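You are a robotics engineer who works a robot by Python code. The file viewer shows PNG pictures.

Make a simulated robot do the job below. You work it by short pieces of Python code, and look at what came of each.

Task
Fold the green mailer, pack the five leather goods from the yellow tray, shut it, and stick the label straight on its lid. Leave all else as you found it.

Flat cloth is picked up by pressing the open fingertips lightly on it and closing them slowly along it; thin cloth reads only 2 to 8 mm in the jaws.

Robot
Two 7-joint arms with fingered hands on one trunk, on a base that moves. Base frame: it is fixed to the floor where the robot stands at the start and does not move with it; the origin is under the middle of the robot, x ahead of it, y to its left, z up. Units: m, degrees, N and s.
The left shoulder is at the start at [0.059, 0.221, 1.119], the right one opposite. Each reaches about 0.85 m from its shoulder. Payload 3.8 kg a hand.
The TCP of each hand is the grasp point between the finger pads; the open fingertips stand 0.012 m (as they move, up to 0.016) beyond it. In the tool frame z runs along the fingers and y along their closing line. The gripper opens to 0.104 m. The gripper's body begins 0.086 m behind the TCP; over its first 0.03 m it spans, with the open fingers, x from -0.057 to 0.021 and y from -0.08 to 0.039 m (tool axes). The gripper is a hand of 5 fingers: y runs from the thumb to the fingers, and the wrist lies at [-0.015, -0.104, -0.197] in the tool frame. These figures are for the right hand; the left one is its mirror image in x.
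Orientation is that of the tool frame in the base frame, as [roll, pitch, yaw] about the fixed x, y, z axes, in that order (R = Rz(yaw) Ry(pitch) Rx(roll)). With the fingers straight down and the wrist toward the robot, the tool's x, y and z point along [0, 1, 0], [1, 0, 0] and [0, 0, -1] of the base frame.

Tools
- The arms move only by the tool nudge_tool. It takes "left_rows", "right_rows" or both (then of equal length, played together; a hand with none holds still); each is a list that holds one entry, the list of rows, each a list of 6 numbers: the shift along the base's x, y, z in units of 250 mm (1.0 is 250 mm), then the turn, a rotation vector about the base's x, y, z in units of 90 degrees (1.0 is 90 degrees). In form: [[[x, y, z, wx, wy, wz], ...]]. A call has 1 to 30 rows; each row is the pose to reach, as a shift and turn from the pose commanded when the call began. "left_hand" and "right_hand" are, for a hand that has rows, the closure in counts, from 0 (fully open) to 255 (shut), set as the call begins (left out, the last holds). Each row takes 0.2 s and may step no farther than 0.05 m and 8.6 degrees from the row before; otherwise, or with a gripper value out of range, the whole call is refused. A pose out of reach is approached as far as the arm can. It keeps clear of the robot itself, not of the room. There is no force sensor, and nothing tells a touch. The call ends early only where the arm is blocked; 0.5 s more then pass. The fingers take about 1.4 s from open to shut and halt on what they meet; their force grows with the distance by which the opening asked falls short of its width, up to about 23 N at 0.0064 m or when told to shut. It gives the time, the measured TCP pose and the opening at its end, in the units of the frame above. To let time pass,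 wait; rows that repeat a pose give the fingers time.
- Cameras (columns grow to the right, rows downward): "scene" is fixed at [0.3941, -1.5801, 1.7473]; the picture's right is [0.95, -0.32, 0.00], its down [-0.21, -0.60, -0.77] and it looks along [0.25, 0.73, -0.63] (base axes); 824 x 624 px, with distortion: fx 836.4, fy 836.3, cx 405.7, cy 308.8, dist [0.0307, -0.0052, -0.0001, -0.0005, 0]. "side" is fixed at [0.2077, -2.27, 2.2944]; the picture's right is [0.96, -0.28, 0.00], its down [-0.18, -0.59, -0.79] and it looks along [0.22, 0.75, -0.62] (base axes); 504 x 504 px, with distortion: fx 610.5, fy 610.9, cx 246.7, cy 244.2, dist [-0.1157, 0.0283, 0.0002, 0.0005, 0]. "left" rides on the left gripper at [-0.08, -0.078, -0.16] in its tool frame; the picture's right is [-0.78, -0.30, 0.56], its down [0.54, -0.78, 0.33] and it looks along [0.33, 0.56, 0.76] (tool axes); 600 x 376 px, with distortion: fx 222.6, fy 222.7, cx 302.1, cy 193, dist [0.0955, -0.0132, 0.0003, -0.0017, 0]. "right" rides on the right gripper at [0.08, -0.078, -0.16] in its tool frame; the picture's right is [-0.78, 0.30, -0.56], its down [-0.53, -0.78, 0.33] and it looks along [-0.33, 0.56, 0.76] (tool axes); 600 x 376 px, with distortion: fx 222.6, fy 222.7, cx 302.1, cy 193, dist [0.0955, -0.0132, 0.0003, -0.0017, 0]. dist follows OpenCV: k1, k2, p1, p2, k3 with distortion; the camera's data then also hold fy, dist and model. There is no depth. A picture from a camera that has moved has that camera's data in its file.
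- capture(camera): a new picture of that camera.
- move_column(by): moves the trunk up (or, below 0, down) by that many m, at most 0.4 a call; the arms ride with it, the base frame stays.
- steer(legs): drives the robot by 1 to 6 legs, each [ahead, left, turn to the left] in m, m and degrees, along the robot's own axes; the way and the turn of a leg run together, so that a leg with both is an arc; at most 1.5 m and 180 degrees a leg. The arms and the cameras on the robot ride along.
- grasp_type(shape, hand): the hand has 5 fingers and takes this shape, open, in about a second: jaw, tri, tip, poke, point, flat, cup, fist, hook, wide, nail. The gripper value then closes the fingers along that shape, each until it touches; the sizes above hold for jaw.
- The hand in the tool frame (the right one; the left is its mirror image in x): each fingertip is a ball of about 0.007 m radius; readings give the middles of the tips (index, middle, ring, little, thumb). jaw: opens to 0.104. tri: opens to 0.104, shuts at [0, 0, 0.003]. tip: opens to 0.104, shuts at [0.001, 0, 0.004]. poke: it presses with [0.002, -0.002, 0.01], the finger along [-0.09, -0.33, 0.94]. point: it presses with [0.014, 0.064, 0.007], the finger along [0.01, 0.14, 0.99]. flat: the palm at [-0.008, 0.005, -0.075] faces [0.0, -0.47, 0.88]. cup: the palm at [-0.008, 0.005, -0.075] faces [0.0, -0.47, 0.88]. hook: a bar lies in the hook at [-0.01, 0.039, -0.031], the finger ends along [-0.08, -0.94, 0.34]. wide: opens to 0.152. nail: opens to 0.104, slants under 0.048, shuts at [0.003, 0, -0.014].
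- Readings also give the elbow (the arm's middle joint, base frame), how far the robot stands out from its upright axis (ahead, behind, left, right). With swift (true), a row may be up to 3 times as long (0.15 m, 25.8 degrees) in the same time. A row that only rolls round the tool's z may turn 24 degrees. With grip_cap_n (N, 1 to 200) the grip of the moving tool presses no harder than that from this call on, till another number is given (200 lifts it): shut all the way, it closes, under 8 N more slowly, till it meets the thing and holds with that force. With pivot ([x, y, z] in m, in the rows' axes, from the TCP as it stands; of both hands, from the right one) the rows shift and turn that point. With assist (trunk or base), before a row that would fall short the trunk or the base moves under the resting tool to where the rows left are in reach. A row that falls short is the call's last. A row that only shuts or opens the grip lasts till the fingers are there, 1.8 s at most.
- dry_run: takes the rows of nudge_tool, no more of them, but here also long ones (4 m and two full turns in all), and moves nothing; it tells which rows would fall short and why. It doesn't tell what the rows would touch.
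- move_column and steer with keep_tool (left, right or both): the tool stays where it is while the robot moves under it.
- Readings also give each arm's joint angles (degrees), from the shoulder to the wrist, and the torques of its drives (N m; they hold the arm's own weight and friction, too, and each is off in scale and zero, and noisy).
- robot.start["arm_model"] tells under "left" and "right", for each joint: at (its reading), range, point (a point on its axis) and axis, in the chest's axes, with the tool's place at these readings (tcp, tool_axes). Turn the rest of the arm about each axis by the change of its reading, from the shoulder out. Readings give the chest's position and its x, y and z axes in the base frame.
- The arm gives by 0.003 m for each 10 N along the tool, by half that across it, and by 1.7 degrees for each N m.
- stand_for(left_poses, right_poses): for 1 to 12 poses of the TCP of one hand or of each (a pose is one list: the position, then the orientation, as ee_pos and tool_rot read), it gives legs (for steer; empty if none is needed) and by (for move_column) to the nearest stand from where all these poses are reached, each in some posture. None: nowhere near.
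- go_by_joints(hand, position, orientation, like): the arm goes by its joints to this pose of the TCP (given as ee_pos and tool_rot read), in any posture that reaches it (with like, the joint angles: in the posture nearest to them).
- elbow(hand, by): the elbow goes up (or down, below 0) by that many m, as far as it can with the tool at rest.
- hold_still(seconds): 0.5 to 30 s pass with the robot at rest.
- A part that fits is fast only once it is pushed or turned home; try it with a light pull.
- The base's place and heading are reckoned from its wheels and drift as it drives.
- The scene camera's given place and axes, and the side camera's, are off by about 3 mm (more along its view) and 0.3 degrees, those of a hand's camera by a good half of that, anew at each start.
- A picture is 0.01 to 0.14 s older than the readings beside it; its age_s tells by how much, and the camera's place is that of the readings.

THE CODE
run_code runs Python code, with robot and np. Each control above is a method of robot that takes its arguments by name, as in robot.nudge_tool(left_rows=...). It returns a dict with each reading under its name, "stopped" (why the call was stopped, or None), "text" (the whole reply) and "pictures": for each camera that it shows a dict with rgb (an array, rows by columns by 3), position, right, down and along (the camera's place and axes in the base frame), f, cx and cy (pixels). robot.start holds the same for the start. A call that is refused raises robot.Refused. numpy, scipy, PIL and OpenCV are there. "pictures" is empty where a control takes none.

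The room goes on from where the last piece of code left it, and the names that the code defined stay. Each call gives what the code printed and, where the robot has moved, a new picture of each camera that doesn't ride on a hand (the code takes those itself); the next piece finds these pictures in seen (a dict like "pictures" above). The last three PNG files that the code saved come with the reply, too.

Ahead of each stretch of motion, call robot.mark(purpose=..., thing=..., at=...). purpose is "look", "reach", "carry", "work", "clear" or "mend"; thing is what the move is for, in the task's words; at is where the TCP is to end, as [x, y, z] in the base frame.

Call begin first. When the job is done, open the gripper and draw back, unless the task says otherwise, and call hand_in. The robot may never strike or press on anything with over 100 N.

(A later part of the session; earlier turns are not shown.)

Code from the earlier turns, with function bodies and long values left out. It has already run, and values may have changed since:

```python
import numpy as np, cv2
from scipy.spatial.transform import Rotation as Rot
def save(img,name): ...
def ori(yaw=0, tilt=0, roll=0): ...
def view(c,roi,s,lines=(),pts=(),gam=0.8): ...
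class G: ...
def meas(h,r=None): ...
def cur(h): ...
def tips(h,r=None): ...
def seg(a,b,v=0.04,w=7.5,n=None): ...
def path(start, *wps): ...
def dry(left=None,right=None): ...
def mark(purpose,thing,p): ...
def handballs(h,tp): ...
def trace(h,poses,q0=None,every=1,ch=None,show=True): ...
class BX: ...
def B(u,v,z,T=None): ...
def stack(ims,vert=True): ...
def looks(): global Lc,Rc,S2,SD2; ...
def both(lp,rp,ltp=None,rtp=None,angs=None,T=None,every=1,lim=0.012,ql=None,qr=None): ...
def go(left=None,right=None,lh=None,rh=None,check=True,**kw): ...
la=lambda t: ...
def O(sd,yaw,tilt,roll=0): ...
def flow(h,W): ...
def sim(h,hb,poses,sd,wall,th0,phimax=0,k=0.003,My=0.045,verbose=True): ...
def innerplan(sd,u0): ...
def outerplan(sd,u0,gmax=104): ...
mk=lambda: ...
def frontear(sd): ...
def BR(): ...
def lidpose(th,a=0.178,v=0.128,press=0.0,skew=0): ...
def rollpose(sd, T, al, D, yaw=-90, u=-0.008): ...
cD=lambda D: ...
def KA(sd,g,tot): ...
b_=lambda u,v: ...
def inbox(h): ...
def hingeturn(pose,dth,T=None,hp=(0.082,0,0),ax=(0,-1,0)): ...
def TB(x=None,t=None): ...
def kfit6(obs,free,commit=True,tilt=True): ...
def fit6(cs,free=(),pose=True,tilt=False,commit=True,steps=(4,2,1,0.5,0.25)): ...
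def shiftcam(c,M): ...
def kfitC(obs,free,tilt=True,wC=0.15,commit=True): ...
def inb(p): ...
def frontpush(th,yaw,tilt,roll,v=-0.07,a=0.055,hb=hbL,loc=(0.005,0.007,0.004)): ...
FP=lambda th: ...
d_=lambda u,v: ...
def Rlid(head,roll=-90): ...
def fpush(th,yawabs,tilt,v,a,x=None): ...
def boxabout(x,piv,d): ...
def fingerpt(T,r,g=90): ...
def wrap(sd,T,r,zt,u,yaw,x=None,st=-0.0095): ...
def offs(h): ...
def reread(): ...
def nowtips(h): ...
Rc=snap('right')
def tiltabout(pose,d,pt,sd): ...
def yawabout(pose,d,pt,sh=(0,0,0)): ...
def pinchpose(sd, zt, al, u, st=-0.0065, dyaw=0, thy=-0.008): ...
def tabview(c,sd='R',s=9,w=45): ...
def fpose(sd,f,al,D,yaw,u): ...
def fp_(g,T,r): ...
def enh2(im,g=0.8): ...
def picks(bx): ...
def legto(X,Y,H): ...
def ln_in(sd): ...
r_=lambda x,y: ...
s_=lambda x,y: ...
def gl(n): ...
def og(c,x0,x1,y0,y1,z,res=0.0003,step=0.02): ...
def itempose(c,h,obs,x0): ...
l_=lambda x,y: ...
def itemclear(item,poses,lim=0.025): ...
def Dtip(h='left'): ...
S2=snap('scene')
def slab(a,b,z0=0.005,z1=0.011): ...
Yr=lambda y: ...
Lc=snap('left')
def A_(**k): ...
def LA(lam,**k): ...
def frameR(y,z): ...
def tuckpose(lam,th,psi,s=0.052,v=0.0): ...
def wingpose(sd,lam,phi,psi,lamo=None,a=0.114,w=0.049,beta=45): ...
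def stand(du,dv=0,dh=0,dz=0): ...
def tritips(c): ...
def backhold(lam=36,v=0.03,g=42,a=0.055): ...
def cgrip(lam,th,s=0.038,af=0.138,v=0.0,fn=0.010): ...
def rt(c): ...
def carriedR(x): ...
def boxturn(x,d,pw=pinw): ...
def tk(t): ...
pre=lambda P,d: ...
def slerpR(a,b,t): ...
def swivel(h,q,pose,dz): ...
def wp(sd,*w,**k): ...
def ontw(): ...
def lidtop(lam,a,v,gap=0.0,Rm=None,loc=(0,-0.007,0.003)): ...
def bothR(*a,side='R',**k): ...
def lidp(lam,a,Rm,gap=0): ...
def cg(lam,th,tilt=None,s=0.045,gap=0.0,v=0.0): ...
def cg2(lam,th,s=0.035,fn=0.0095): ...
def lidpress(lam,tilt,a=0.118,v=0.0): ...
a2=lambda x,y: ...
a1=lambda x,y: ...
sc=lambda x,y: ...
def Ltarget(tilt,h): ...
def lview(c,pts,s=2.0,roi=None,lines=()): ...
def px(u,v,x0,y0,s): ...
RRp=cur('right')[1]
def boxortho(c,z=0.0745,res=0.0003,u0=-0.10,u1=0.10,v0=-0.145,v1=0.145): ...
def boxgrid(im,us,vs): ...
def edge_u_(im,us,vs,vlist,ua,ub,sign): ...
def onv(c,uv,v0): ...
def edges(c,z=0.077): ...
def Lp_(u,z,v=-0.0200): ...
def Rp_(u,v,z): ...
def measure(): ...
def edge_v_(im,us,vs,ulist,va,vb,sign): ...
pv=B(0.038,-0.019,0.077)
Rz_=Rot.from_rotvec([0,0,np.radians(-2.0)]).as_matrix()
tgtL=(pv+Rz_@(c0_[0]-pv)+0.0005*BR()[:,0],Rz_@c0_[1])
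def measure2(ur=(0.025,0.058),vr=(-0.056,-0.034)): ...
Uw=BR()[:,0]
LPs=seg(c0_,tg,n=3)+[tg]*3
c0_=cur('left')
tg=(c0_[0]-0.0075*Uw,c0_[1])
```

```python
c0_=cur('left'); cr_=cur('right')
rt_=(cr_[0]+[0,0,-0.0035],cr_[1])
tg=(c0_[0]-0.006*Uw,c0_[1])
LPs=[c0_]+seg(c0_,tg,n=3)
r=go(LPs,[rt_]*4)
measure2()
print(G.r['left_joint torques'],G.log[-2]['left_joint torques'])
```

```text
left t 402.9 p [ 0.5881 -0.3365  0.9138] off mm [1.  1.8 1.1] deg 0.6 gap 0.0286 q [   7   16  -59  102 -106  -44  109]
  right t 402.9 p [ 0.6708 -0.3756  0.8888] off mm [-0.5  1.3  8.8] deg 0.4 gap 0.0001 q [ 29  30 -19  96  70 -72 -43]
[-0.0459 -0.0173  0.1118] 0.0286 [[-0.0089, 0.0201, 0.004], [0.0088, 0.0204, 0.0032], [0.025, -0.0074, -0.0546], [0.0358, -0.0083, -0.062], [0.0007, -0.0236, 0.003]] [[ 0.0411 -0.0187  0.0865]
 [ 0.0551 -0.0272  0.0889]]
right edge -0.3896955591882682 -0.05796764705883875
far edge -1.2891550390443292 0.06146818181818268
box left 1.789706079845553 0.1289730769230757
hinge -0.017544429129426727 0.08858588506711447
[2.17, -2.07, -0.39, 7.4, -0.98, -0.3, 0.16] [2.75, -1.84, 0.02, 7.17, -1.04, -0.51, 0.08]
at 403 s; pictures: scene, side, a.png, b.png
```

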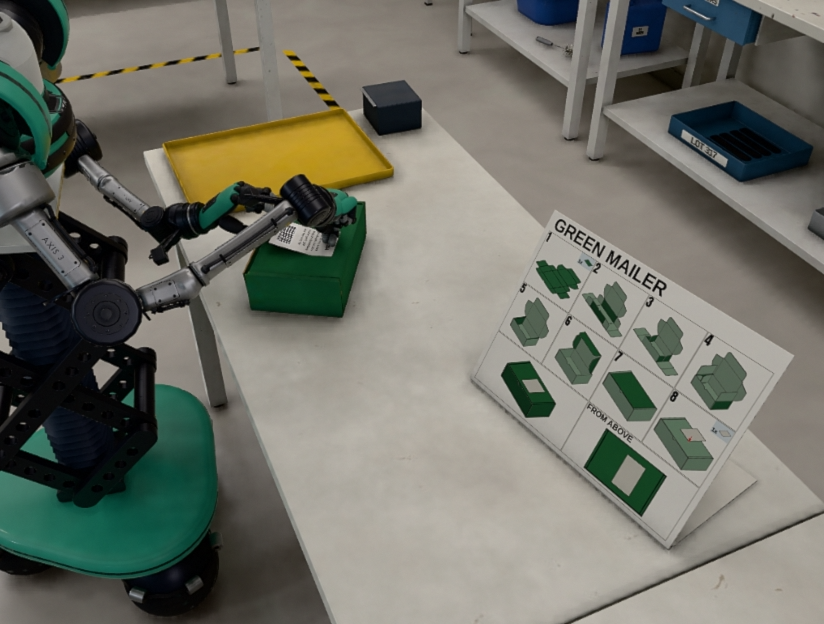

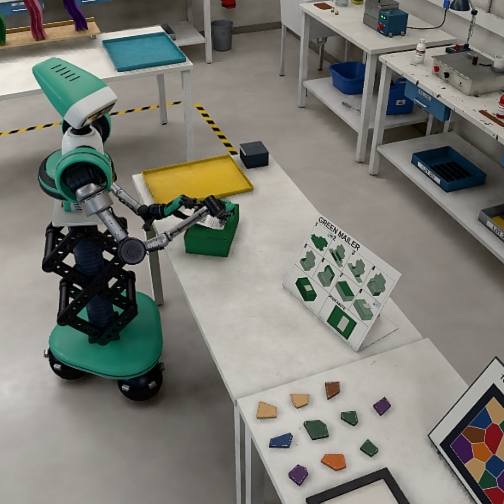

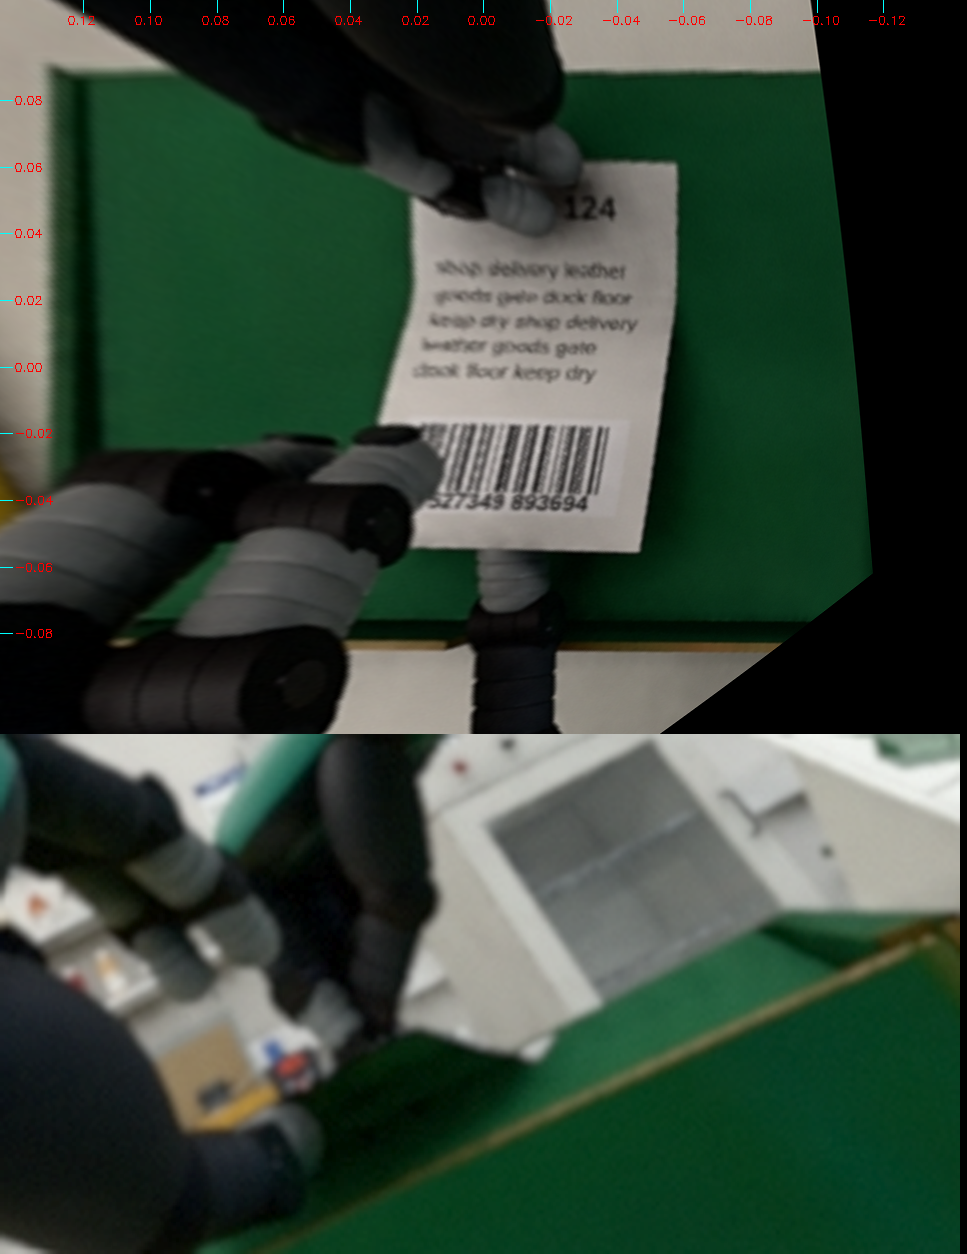

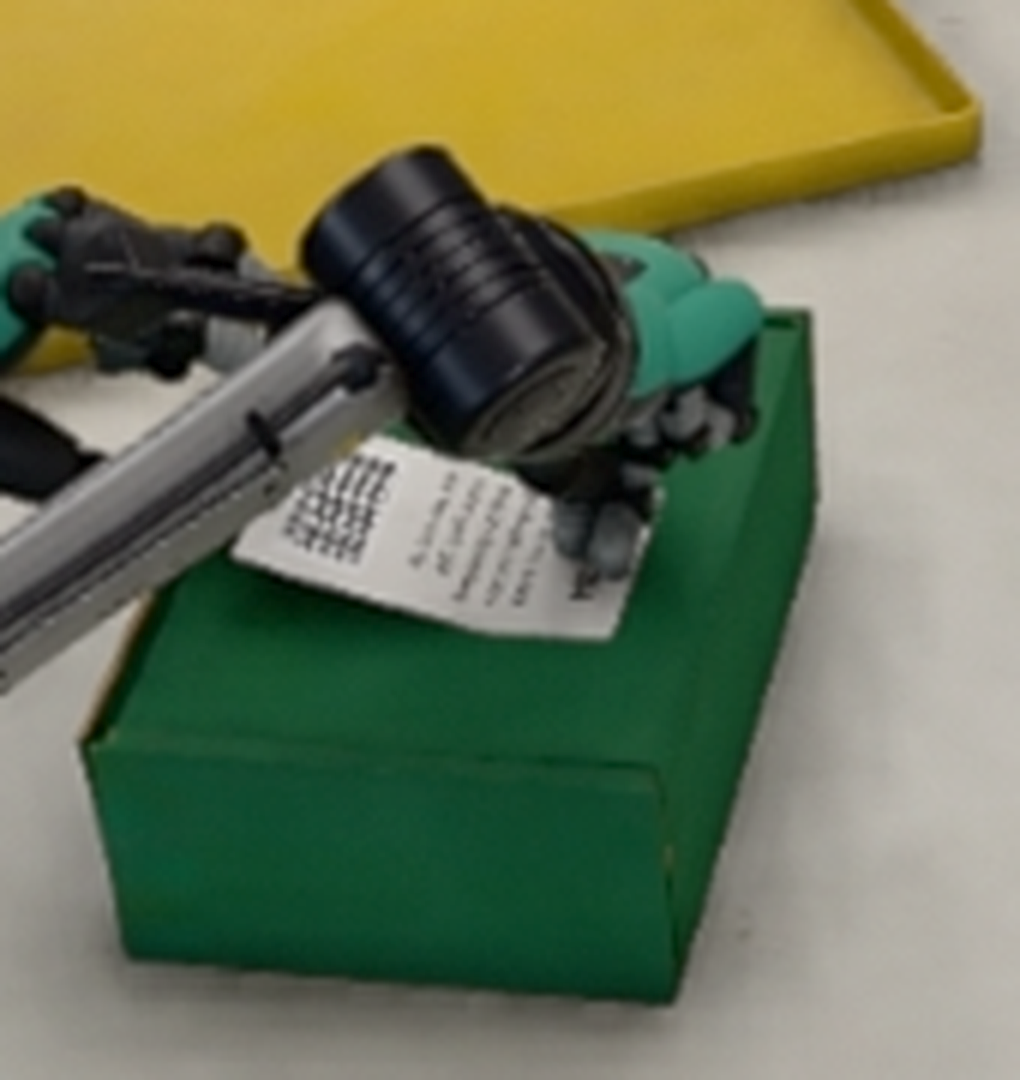

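```python
c0_=cur('left')
RH_=O('L',-20,25)
HOLD=(B(-0.015,0.075,0.077+0.035),RH_)
LPs=path(c0_,(c0_[0]-0.012*Uw,c0_[1],0.004),(c0_[0]-0.03*Uw+[0,0,0.003],c0_[1],0.009),(B(-0.075,0.01,0.135),ori(BX.x[2]-4,58),0.02),(B(-0.04,0.06,0.135),ori(BX.x[2]-14,36),0.025),HOLD)
print(len(LPs)); trace('left',LPs,every=3)
both(LPs,[cur('right')]*len(LPs),every=3)
Rtest=[(cur('right')[0]-Uw*d_,RRp) for d_ in (0,0.045,0.09)]
both([(B(-0.015,0.075,0.088),RH_)]*3,Rtest)
def mind(lp,rp):
    a,na=handballs('left',tritips(185)); b,nb=handballs('right',np.array(G.r['right_fingertips']))
    A_=lp[0]+a[:,:3]@lp[1].T; B__=rp[0]+b[:,:3]@rp[1].T
    d=np.linalg.norm(A_[:,None]-B__[None],axis=2)-a[:,3,None]-b[None,:,3]; i,j=np.unravel_index(d.argmin(),d.shape); return round(d.min(),3),na[i],nb[j]
print([mind(p_,cur('right')) for p_ in LPs[::2]]); print([mind((B(-0.015,0.075,0.088),RH_),p_) for p_ in Rtest])
r=dry(left=LPs)
```

```text
12
0 [   8   16  -61  102 -104  -45  109] err 0.000 0.0 elb [0.26 0.07 0.91] wr [ 0.39 -0.23  0.88]
3 [   9   20  -65  105 -101  -49  107] err 0.000 0.0 elb [0.26 0.08 0.92] wr [ 0.37 -0.22  0.88]
6 [  7  28 -57 122 -70 -38  83] err 0.000 0.0 elb [0.26 0.13 0.93] wr [ 0.39 -0.17  0.95]
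9 [ 31  41 -59 125 -10 -41  55] err 0.000 0.0 elb [0.36 0.17 0.99] wr [ 0.47 -0.13  1.03]
11 [ 49  42 -67 115  22 -40  39] err 0.000 0.0 elb [0.41 0.17 1.04] wr [ 0.54 -0.13  1.05]
0   L[lid:th2 -2 tuck:th2 0 front:th2 2] R[lid:idx3 -7]
3   L[lid:th3 1 front:th2 3 tuck:th3 3] R[lid:idx3 -7]
6   L[] R[lid:idx3 -7]
9   L[] R[lid:idx3 -7]
11   L[] R[lid:idx3 -7]
end q [ 49  42 -67 115  22 -40  39] [ 32  36 -27  95  75 -65 -43]
0   L[lid:th3 -8] R[lid:idx3 -7]
1 hh 40 idx2/mid1  L[lid:th3 -8] R[lid:idx3 -7]
2 hh 47 idx1/mid1  L[lid:th3 -8] R[lid:idx3 -7]
end q [ 48  42 -69 112  19 -37  41] [ 16  36 -21 115  66 -66 -33]
[(np.float64(0.06), np.str_('idx3'), np.str_('th1')), (np.float64(0.068), np.str_('mid3'), np.str_('palm')), (np.float64(0.082), np.str_('mid3'), np.str_('palm')), (np.float64(0.076), np.str_('idx3'), np.str_('palm')), (np.float64(0.063), np.str_('idx3'), np.str_('idx1')), (np.float64(0.057), np.str_('idx2'), np.str_('idx1'))]
[(np.float64(0.055), np.str_('idx1'), np.str_('idx1')), (np.float64(0.039), np.str_('idx2'), np.str_('mid1')), (np.float64(0.047), np.str_('idx1'), np.str_('ring1'))]
dry: every row is in reach
left fingertips at the last pose, as now bent (base frame): [[0.669, -0.288, 0.922], [0.682, -0.275, 0.923], [0.659, -0.228, 0.963], [0.665, -0.217, 0.969], [0.647, -0.251, 0.903]]
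at 403 s; pictures: scene, side
```

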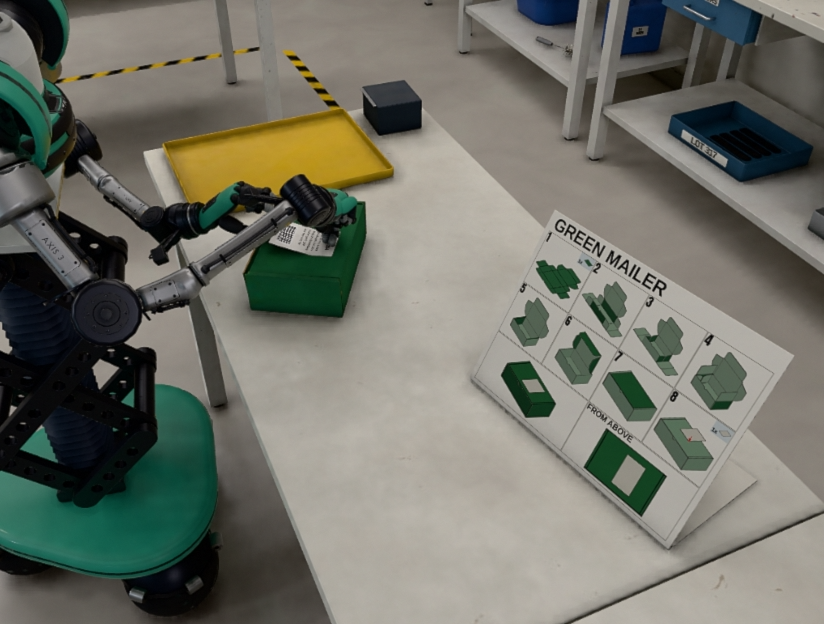

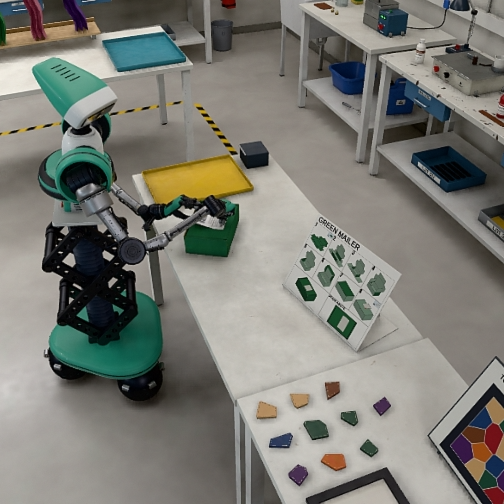

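```python
c0_=cur('left')
LPs=path(c0_,(c0_[0]-0.012*Uw+[0,0,0.002],c0_[1],0.004),(c0_[0]-0.032*Uw+[0,0,0.008],c0_[1],0.008))
mark('clear','the label',LPs[-1][0])
r=go(left=LPs)
measure2(ur=(-0.045,0.058))
```

```text
left t 404.4 p [ 0.5569 -0.3231  0.923 ] off mm [-1.5  1.   2.3] deg 0.4 gap 0.0289 q [   3   19  -60  109 -106  -45  106]
[-0.0798 -0.0191  0.121 ] 0.0289 [[-0.0089, 0.0201, 0.004], [0.0088, 0.0204, 0.0032], [0.025, -0.0074, -0.0546], [0.0358, -0.0083, -0.062], [-0.0002, -0.0224, 0.0031]] [[ 0.0413 -0.019   0.0866]
 [ 0.0552 -0.0274  0.089 ]]
right edge -2.801442237440843 -0.056409615384630483
far edge -2.109526427527079 0.060868181818182696
box left 0.2974973167025505 0.12960769230769115
hinge -0.17695380538824151 0.0881688231469445
at 404 s; pictures: scene, side, a.png, b.png
```

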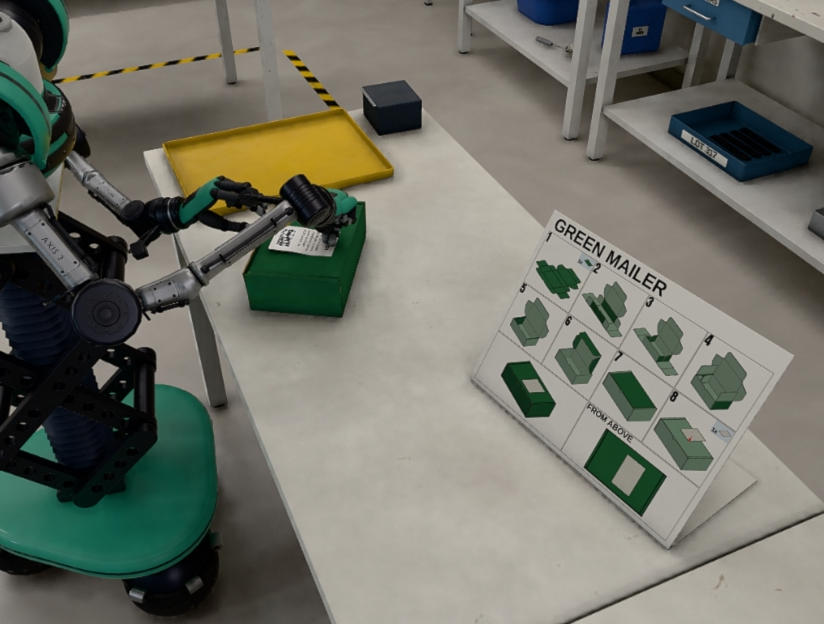

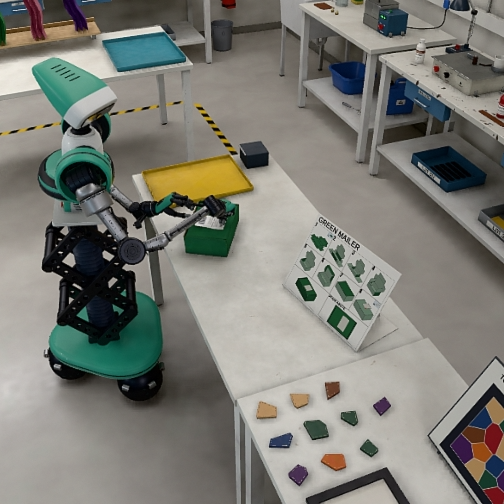

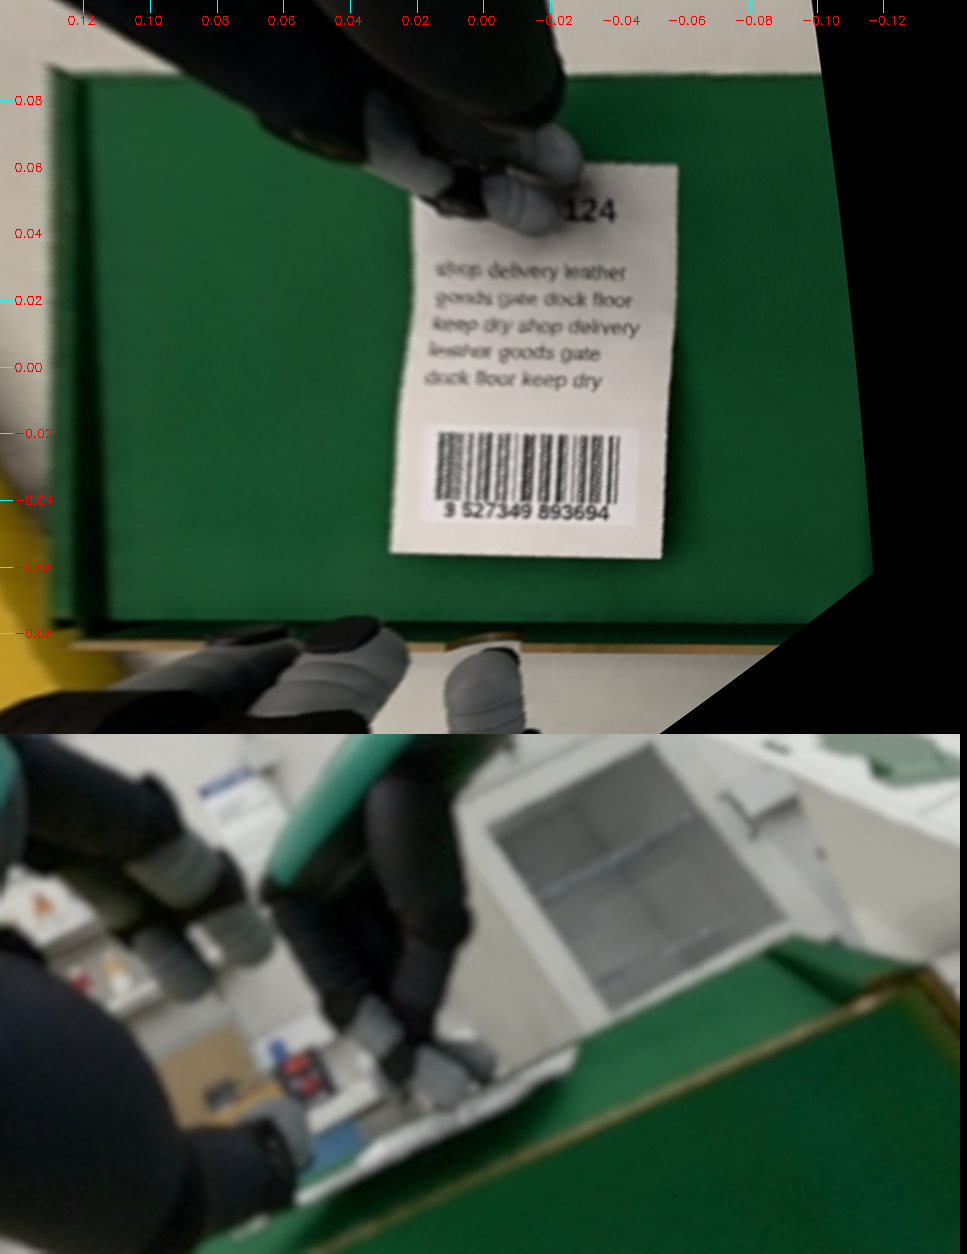

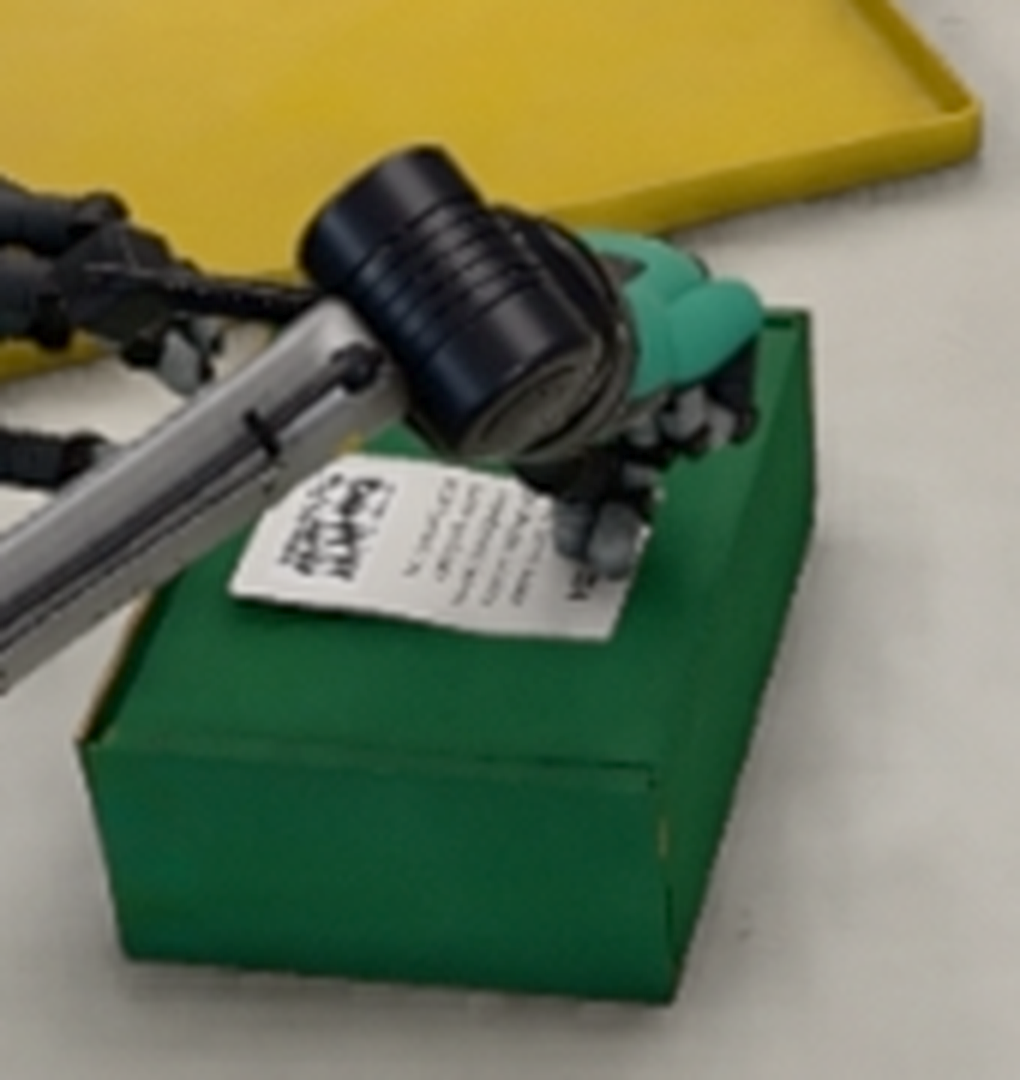

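```python
def mind2(lp,rp,lt):
    a,na=handballs('left',lt); b,nb=handballs('right',np.array(G.r['right_fingertips']))
    A_=lp[0]+a[:,:3]@lp[1].T; B__=rp[0]+b[:,:3]@rp[1].T
    d=np.linalg.norm(A_[:,None]-B__[None],axis=2)-a[:,3,None]-b[None,:,3]; i,j=np.unravel_index(d.argmin(),d.shape); return round(float(d.min()),3),str(na[i]),str(nb[j])
cross=np.array(G.r['right_fingertips'])*[-1,1,1]
for tl_ in (25,35,45):
  for u_ in (0.012,0.005,0.0):
    for yw_ in (0,-15):
      P_=(B(u_,-0.018,0.088),O('L',yw_,tl_)); print(tl_,u_,yw_,mind2(P_,meas('right'),tritips(255)),mind2(P_,meas('right'),cross))
for tl_ in (25,35,45):
    print(tl_,(cross[[0,1,4]]@ori(0,tl_).T).round(4).tolist(),(tritips(255)[[0,1,4]]@ori(0,tl_).T).round(4).tolist())
```

```text
25 0.012 0 (-0.013, 'mid1', 'idx1') (-0.004, 'mid1', 'idx1')
25 0.012 -15 (-0.009, 'mid1', 'idx1') (-0.005, 'mid1', 'idx1')
25 0.005 0 (-0.007, 'mid1', 'idx1') (0.003, 'mid1', 'idx1')
25 0.005 -15 (-0.005, 'mid1', 'idx1') (0.001, 'mid1', 'idx1')
25 0.0 0 (-0.002, 'mid1', 'idx1') (0.008, 'mid1', 'idx1')
25 0.0 -15 (-0.001, 'mid1', 'idx1') (0.006, 'mid1', 'idx1')
35 0.012 0 (-0.007, 'mid1', 'idx1') (0.002, 'mid1', 'idx1')
35 0.012 -15 (-0.006, 'mid1', 'idx1') (0.0, 'mid1', 'idx1')
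35 0.005 0 (0.0, 'mid1', 'idx1') (0.009, 'mid1', 'idx1')
35 0.005 -15 (-0.0, 'mid1', 'idx1') (0.007, 'mid1', 'idx1')
35 0.0 0 (0.005, 'mid1', 'idx1') (0.014, 'mid1', 'idx1')
35 0.0 -15 (0.004, 'mid1', 'idx1') (0.012, 'mid1', 'idx1')
45 0.012 0 (0.001, 'mid1', 'idx1') (0.006, 'th3', 'idx2')
45 0.012 -15 (-0.0, 'mid1', 'idx1') (0.006, 'th3', 'idx2')
45 0.005 0 (0.008, 'mid1', 'idx1') (0.013, 'th3', 'idx2')
45 0.005 -15 (0.006, 'mid1', 'idx1') (0.013, 'th3', 'idx2')
45 0.0 0 (0.013, 'mid1', 'idx1') (0.017, 'th3', 'idx2')
45 0.0 -15 (0.011, 'mid1', 'idx1') (0.017, 'th3', 'idx2')
25 [[-0.0031, -0.0042, -0.001], [-0.0107, 0.0104, -0.0003], [0.0123, 0.0021, 0.014]] [[0.0089, -0.009, -0.0002], [0.0089, 0.009, -0.0002], [-0.0051, 0.0, -0.0057]]
35 [[-0.0029, -0.0042, -0.0015], [-0.0104, 0.0104, -0.0022], [0.0097, 0.0021, 0.016]] [[0.0088, -0.009, 0.0013], [0.0088, 0.009, 0.0013], [-0.004, 0.0, -0.0065]]
45 [[-0.0025, -0.0042, -0.002], [-0.0099, 0.0104, -0.004], [0.0068, 0.0021, 0.0174]] [[0.0085, -0.009, 0.0028], [0.0085, 0.009, 0.0028], [-0.0028, 0.0, -0.0071]]
at 404 s; pictures: none, as the robot has not moved
```

```python
RW=O('L',0,45)
c0_=cur('left')
LPs=path(c0_,(B(-0.06,-0.019,0.128),O('L',0,60),0.015),(B(-0.025,-0.019,0.122),O('L',0,48),0.018),(B(0.0,-0.019,0.104),RW,0.012))
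mark('reach','the label',LPs[-1][0])
print(len(LPs))
r=go(left=LPs,lh=255)
tL_=np.array([inb(p) for p in tips('left')]); print(tL_.round(4))
measure2(ur=(0.025,0.058))
```

```text
6
  left t 406.1 p [ 0.6275 -0.3573  0.9102] off mm [-1.   1.   4.2] deg 0.2 gap 0.0001 q [ 11   8 -52 108 -46 -41  54]
[[ 0.0045 -0.0279  0.1083]
 [ 0.0049 -0.009   0.1088]
 [-0.0453  0.0066  0.1414]
 [-0.0512  0.0174  0.1459]
 [-0.0043 -0.019   0.1009]]
[-0.0013 -0.0185  0.1082] 0.0001 [[-0.0094, 0.0042, 0.0041], [0.0095, 0.0048, 0.004], [0.025, -0.0074, -0.0546], [0.0358, -0.0083, -0.062], [-0.0005, -0.0073, 0.003]] [[ 0.0413 -0.0189  0.0866]
 [ 0.0553 -0.0274  0.089 ]]
right edge -0.49501868329321497 -0.05795000000001521
far edge -1.875134602246319 0.06092272727272814
box left 0.11805449075496648 0.12892692307692186
hinge -0.11039433894046212 0.08806614651062025
at 406 s; pictures: scene, side, a.png, b.png
```

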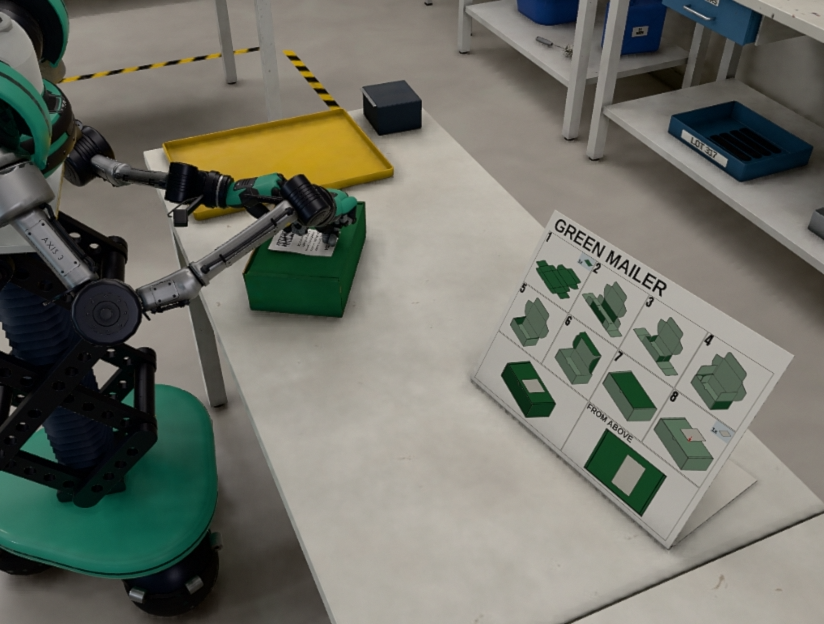

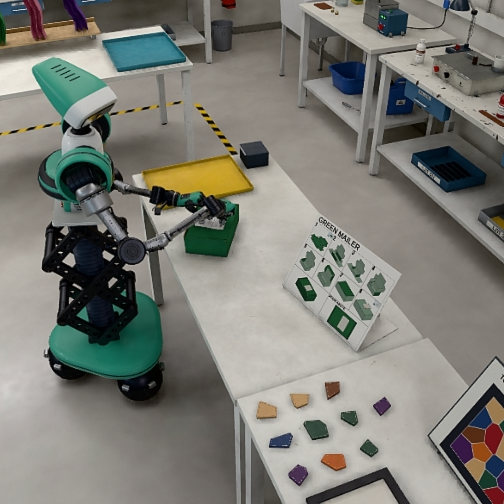

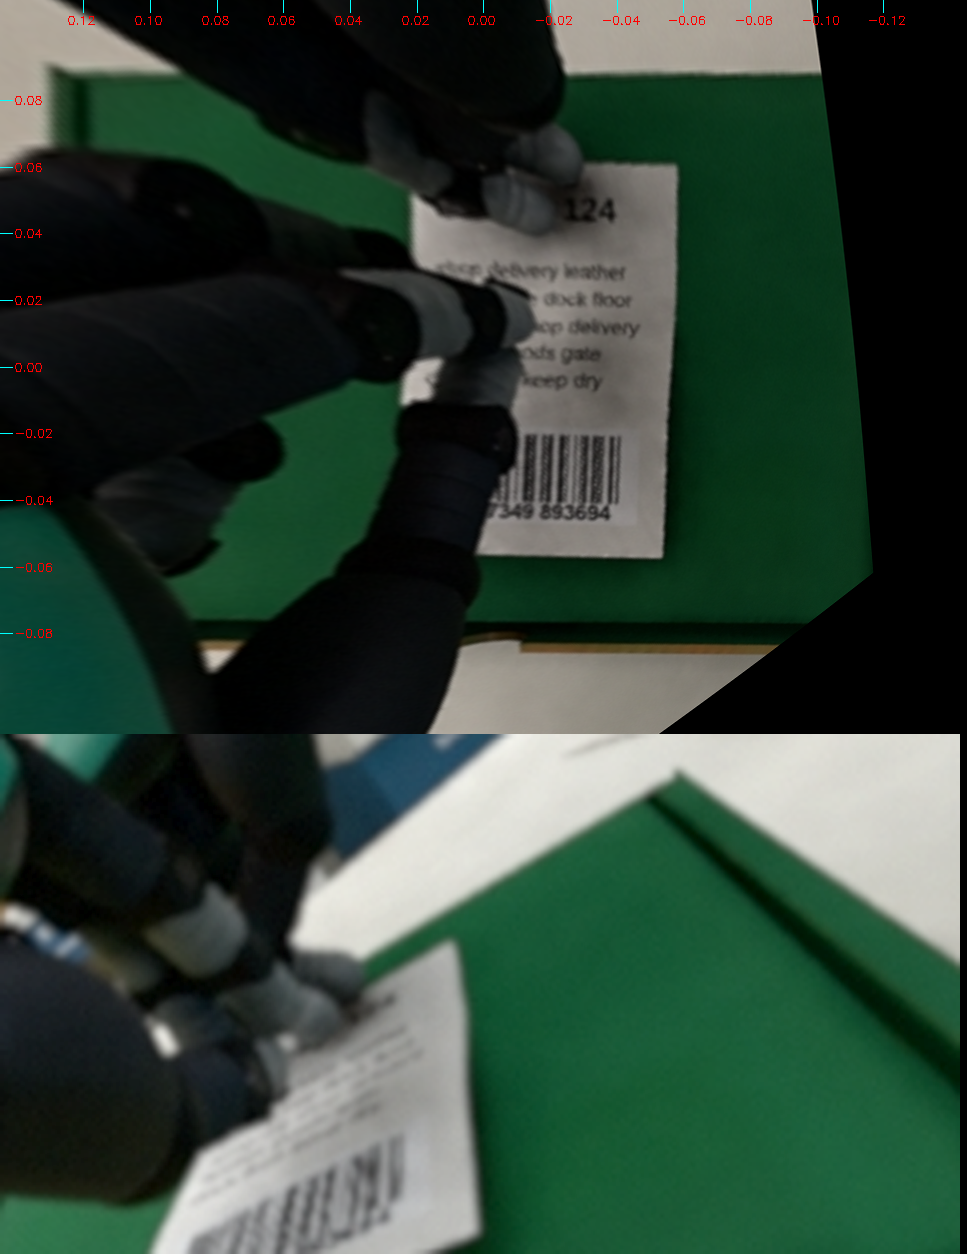

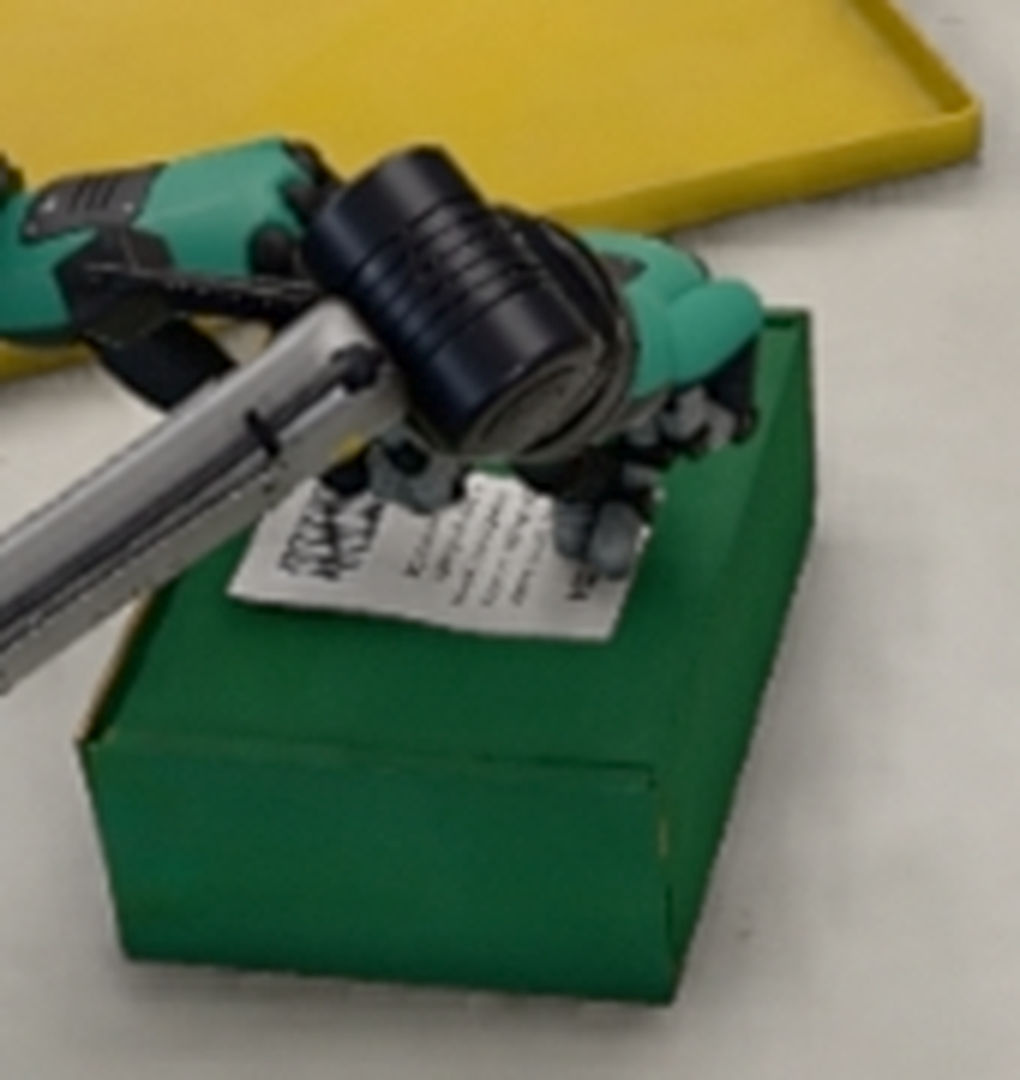

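```python
c0_=cur('left'); p0_=c0_[0]
def Wp(du,dz): return (p0_+du*Uw+[0,0,dz],RW)
LPs=path(c0_,(*Wp(0.004,-0.012),0.006),(*Wp(0.004,-0.0205),0.003))
LPs+=[LPs[-1]]*2
LPs+=path(LPs[-1],(*Wp(-0.002,-0.0195),0.005),(*Wp(-0.036,-0.0195),0.008),(*Wp(-0.040,-0.0215),0.004))
LPs+=[LPs[-1]]*2
mark('work','smooth the label onto the lid',LPs[-1][0])
r=go(left=LPs)
tL_=np.array([inb(p) for p in tips('left')]); print(tL_[[0,1,4]].round(4))
measure2(ur=(-0.05,0.058))
```

```text
left t 409.8 p [ 0.5908 -0.3387  0.8901] off mm [-1.8  2.   5.6] deg 0.4 gap 0.0001 q [  3  12 -52 113 -54 -38  58]
[[-0.0362 -0.0282  0.0871]
 [-0.0427 -0.0088  0.0846]
 [-0.0417 -0.0197  0.0889]]
[-0.0425 -0.018   0.0881] 0.0001 [[-0.0102, 0.0037, 0.0052], [0.0092, -0.0026, 0.0023], [0.0247, -0.0071, -0.0604], [0.037, -0.0058, -0.0656], [-0.0017, 0.0011, 0.0]] [[ 0.0413 -0.0189  0.0866]
 [ 0.0553 -0.0274  0.089 ]]
right edge -1.079256539421314 -0.05723000000001516
far edge -1.9141999064597839 0.060950000000000865
box left 0.5194397593219308 0.12961923076922963
hinge -0.11486475086605849 0.0880959904638062
at 410 s; pictures: scene, side, a.png, b.png
```

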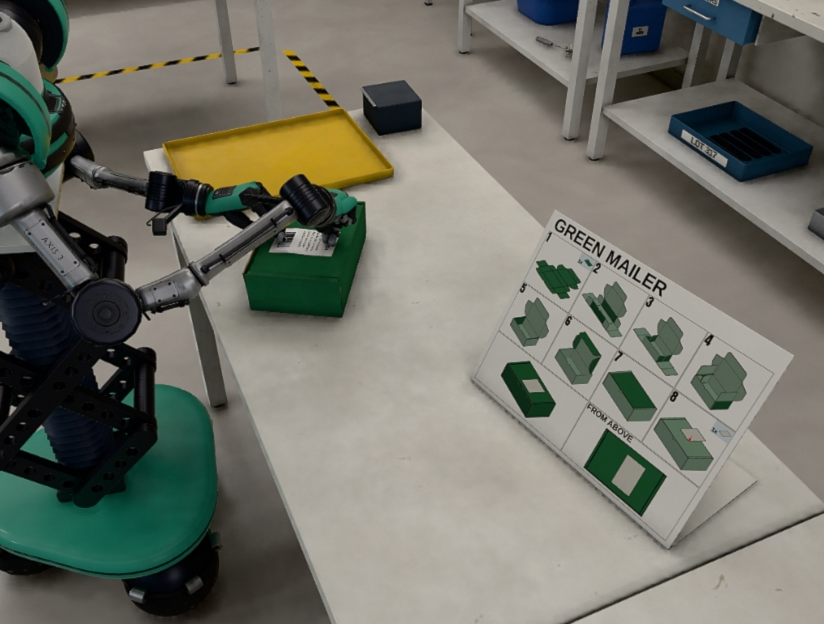

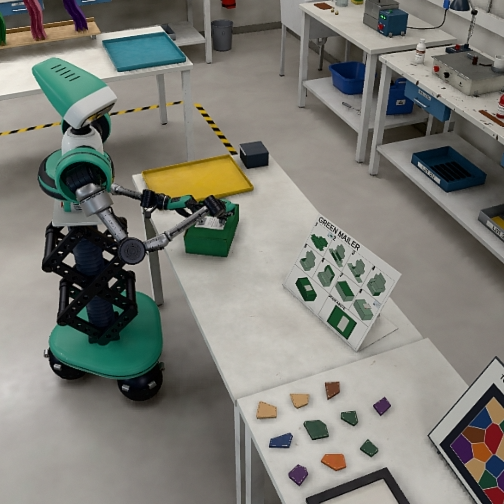

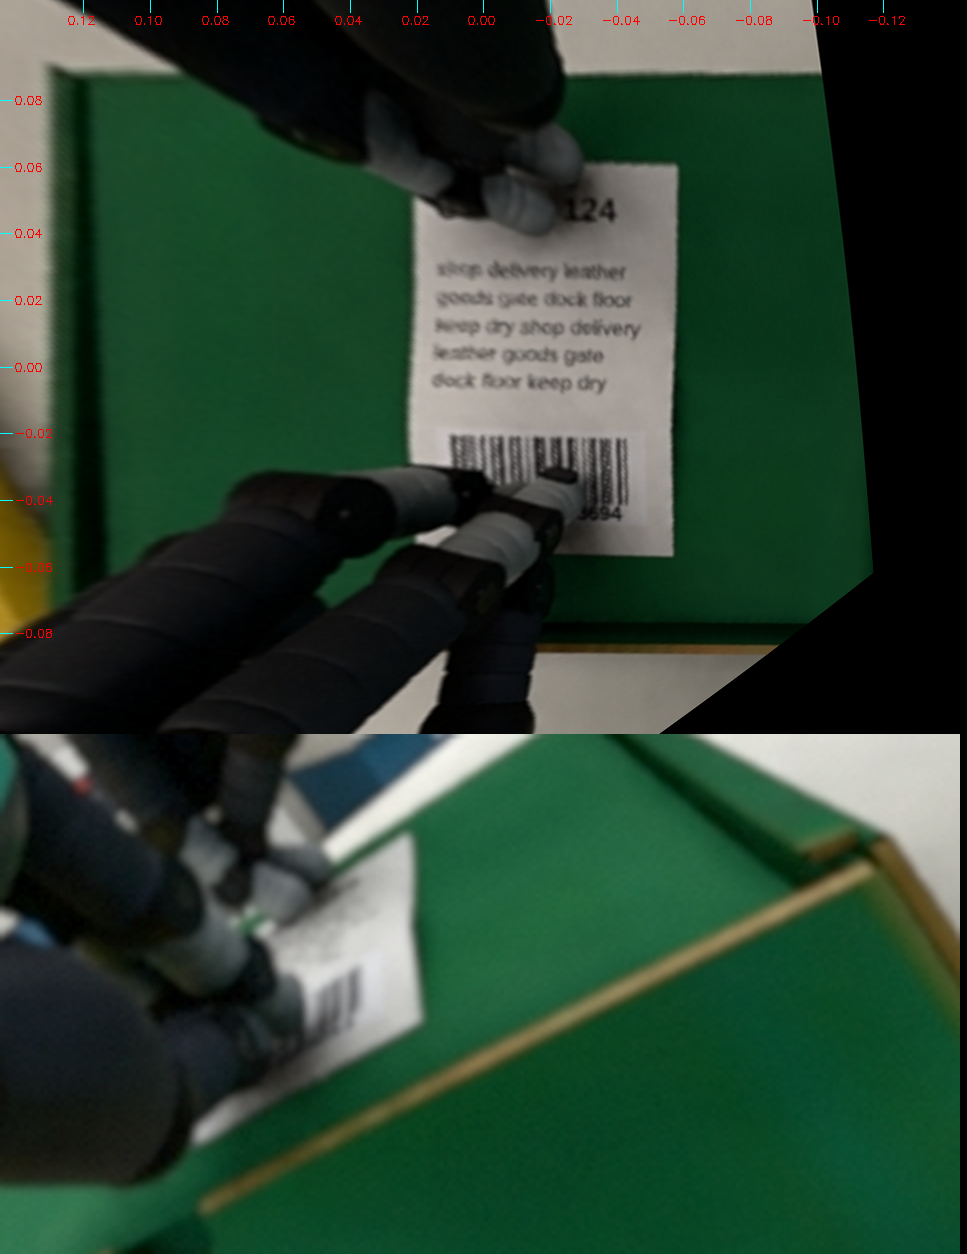

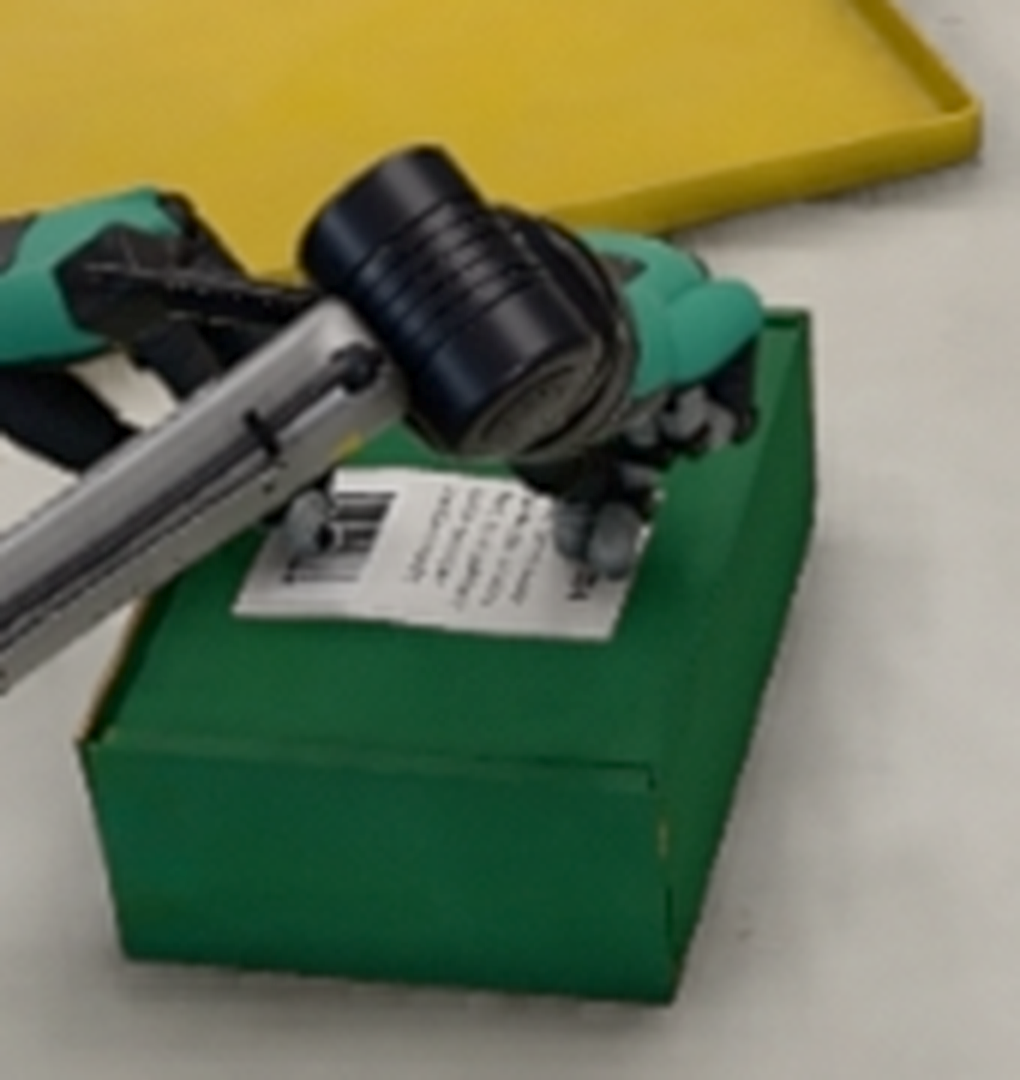

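```python
c0_=cur('left'); p0_=c0_[0]
LPs=path(c0_,(*Wp(0,-0.007),0.0025)); LPs+=[LPs[-1]]*3
mark('work','press the label onto the lid',LPs[-1][0])
r=go(left=LPs)
tL_=np.array([inb(p) for p in tips('left')]); print(tL_[[0,1,4]].round(4)); print(G.r['left_joint torques'],G.log[-2]['left_joint torques'],G.log[-3]['left_joint torques'])
measure2(ur=(-0.05,0.058))
```

```text
left t 411.2 p [ 0.59   -0.3377  0.8853] off mm [-2.6  3.   7.8] deg 0.9 gap 0.0001 q [  4  12 -52 112 -55 -38  60]
[[-0.0374 -0.0277  0.0824]
 [-0.0433 -0.0078  0.0807]
 [-0.0423 -0.018   0.0849]]
[-0.19, 0.55, -0.88, 1.33, 0.72, -0.64, 0.05] [2.11, -2.22, -0.47, 5.54, -0.37, 0.79, 0.14] [4.17, -2.92, 0.61, 7.1, -0.82, 1.2, 0.14]
[-0.0437 -0.0175  0.0833] 0.0001 [[-0.0102, 0.0037, 0.0052], [0.0097, -0.0016, 0.002], [0.0249, -0.0073, -0.0589], [0.0362, -0.0068, -0.0644], [-0.0005, 0.0021, -0.0001]] [[ 0.0413 -0.0192  0.0867]
 [ 0.0552 -0.0277  0.0891]]
right edge -0.7357298960203255 -0.058312727272742504
far edge -1.4844815601116672 0.06108636363636451
box left 0.547772837103108 0.1282346153846141
hinge -0.19868497447102337 0.0883180645860429
at 411 s; pictures: scene, side, a.png, b.png
```

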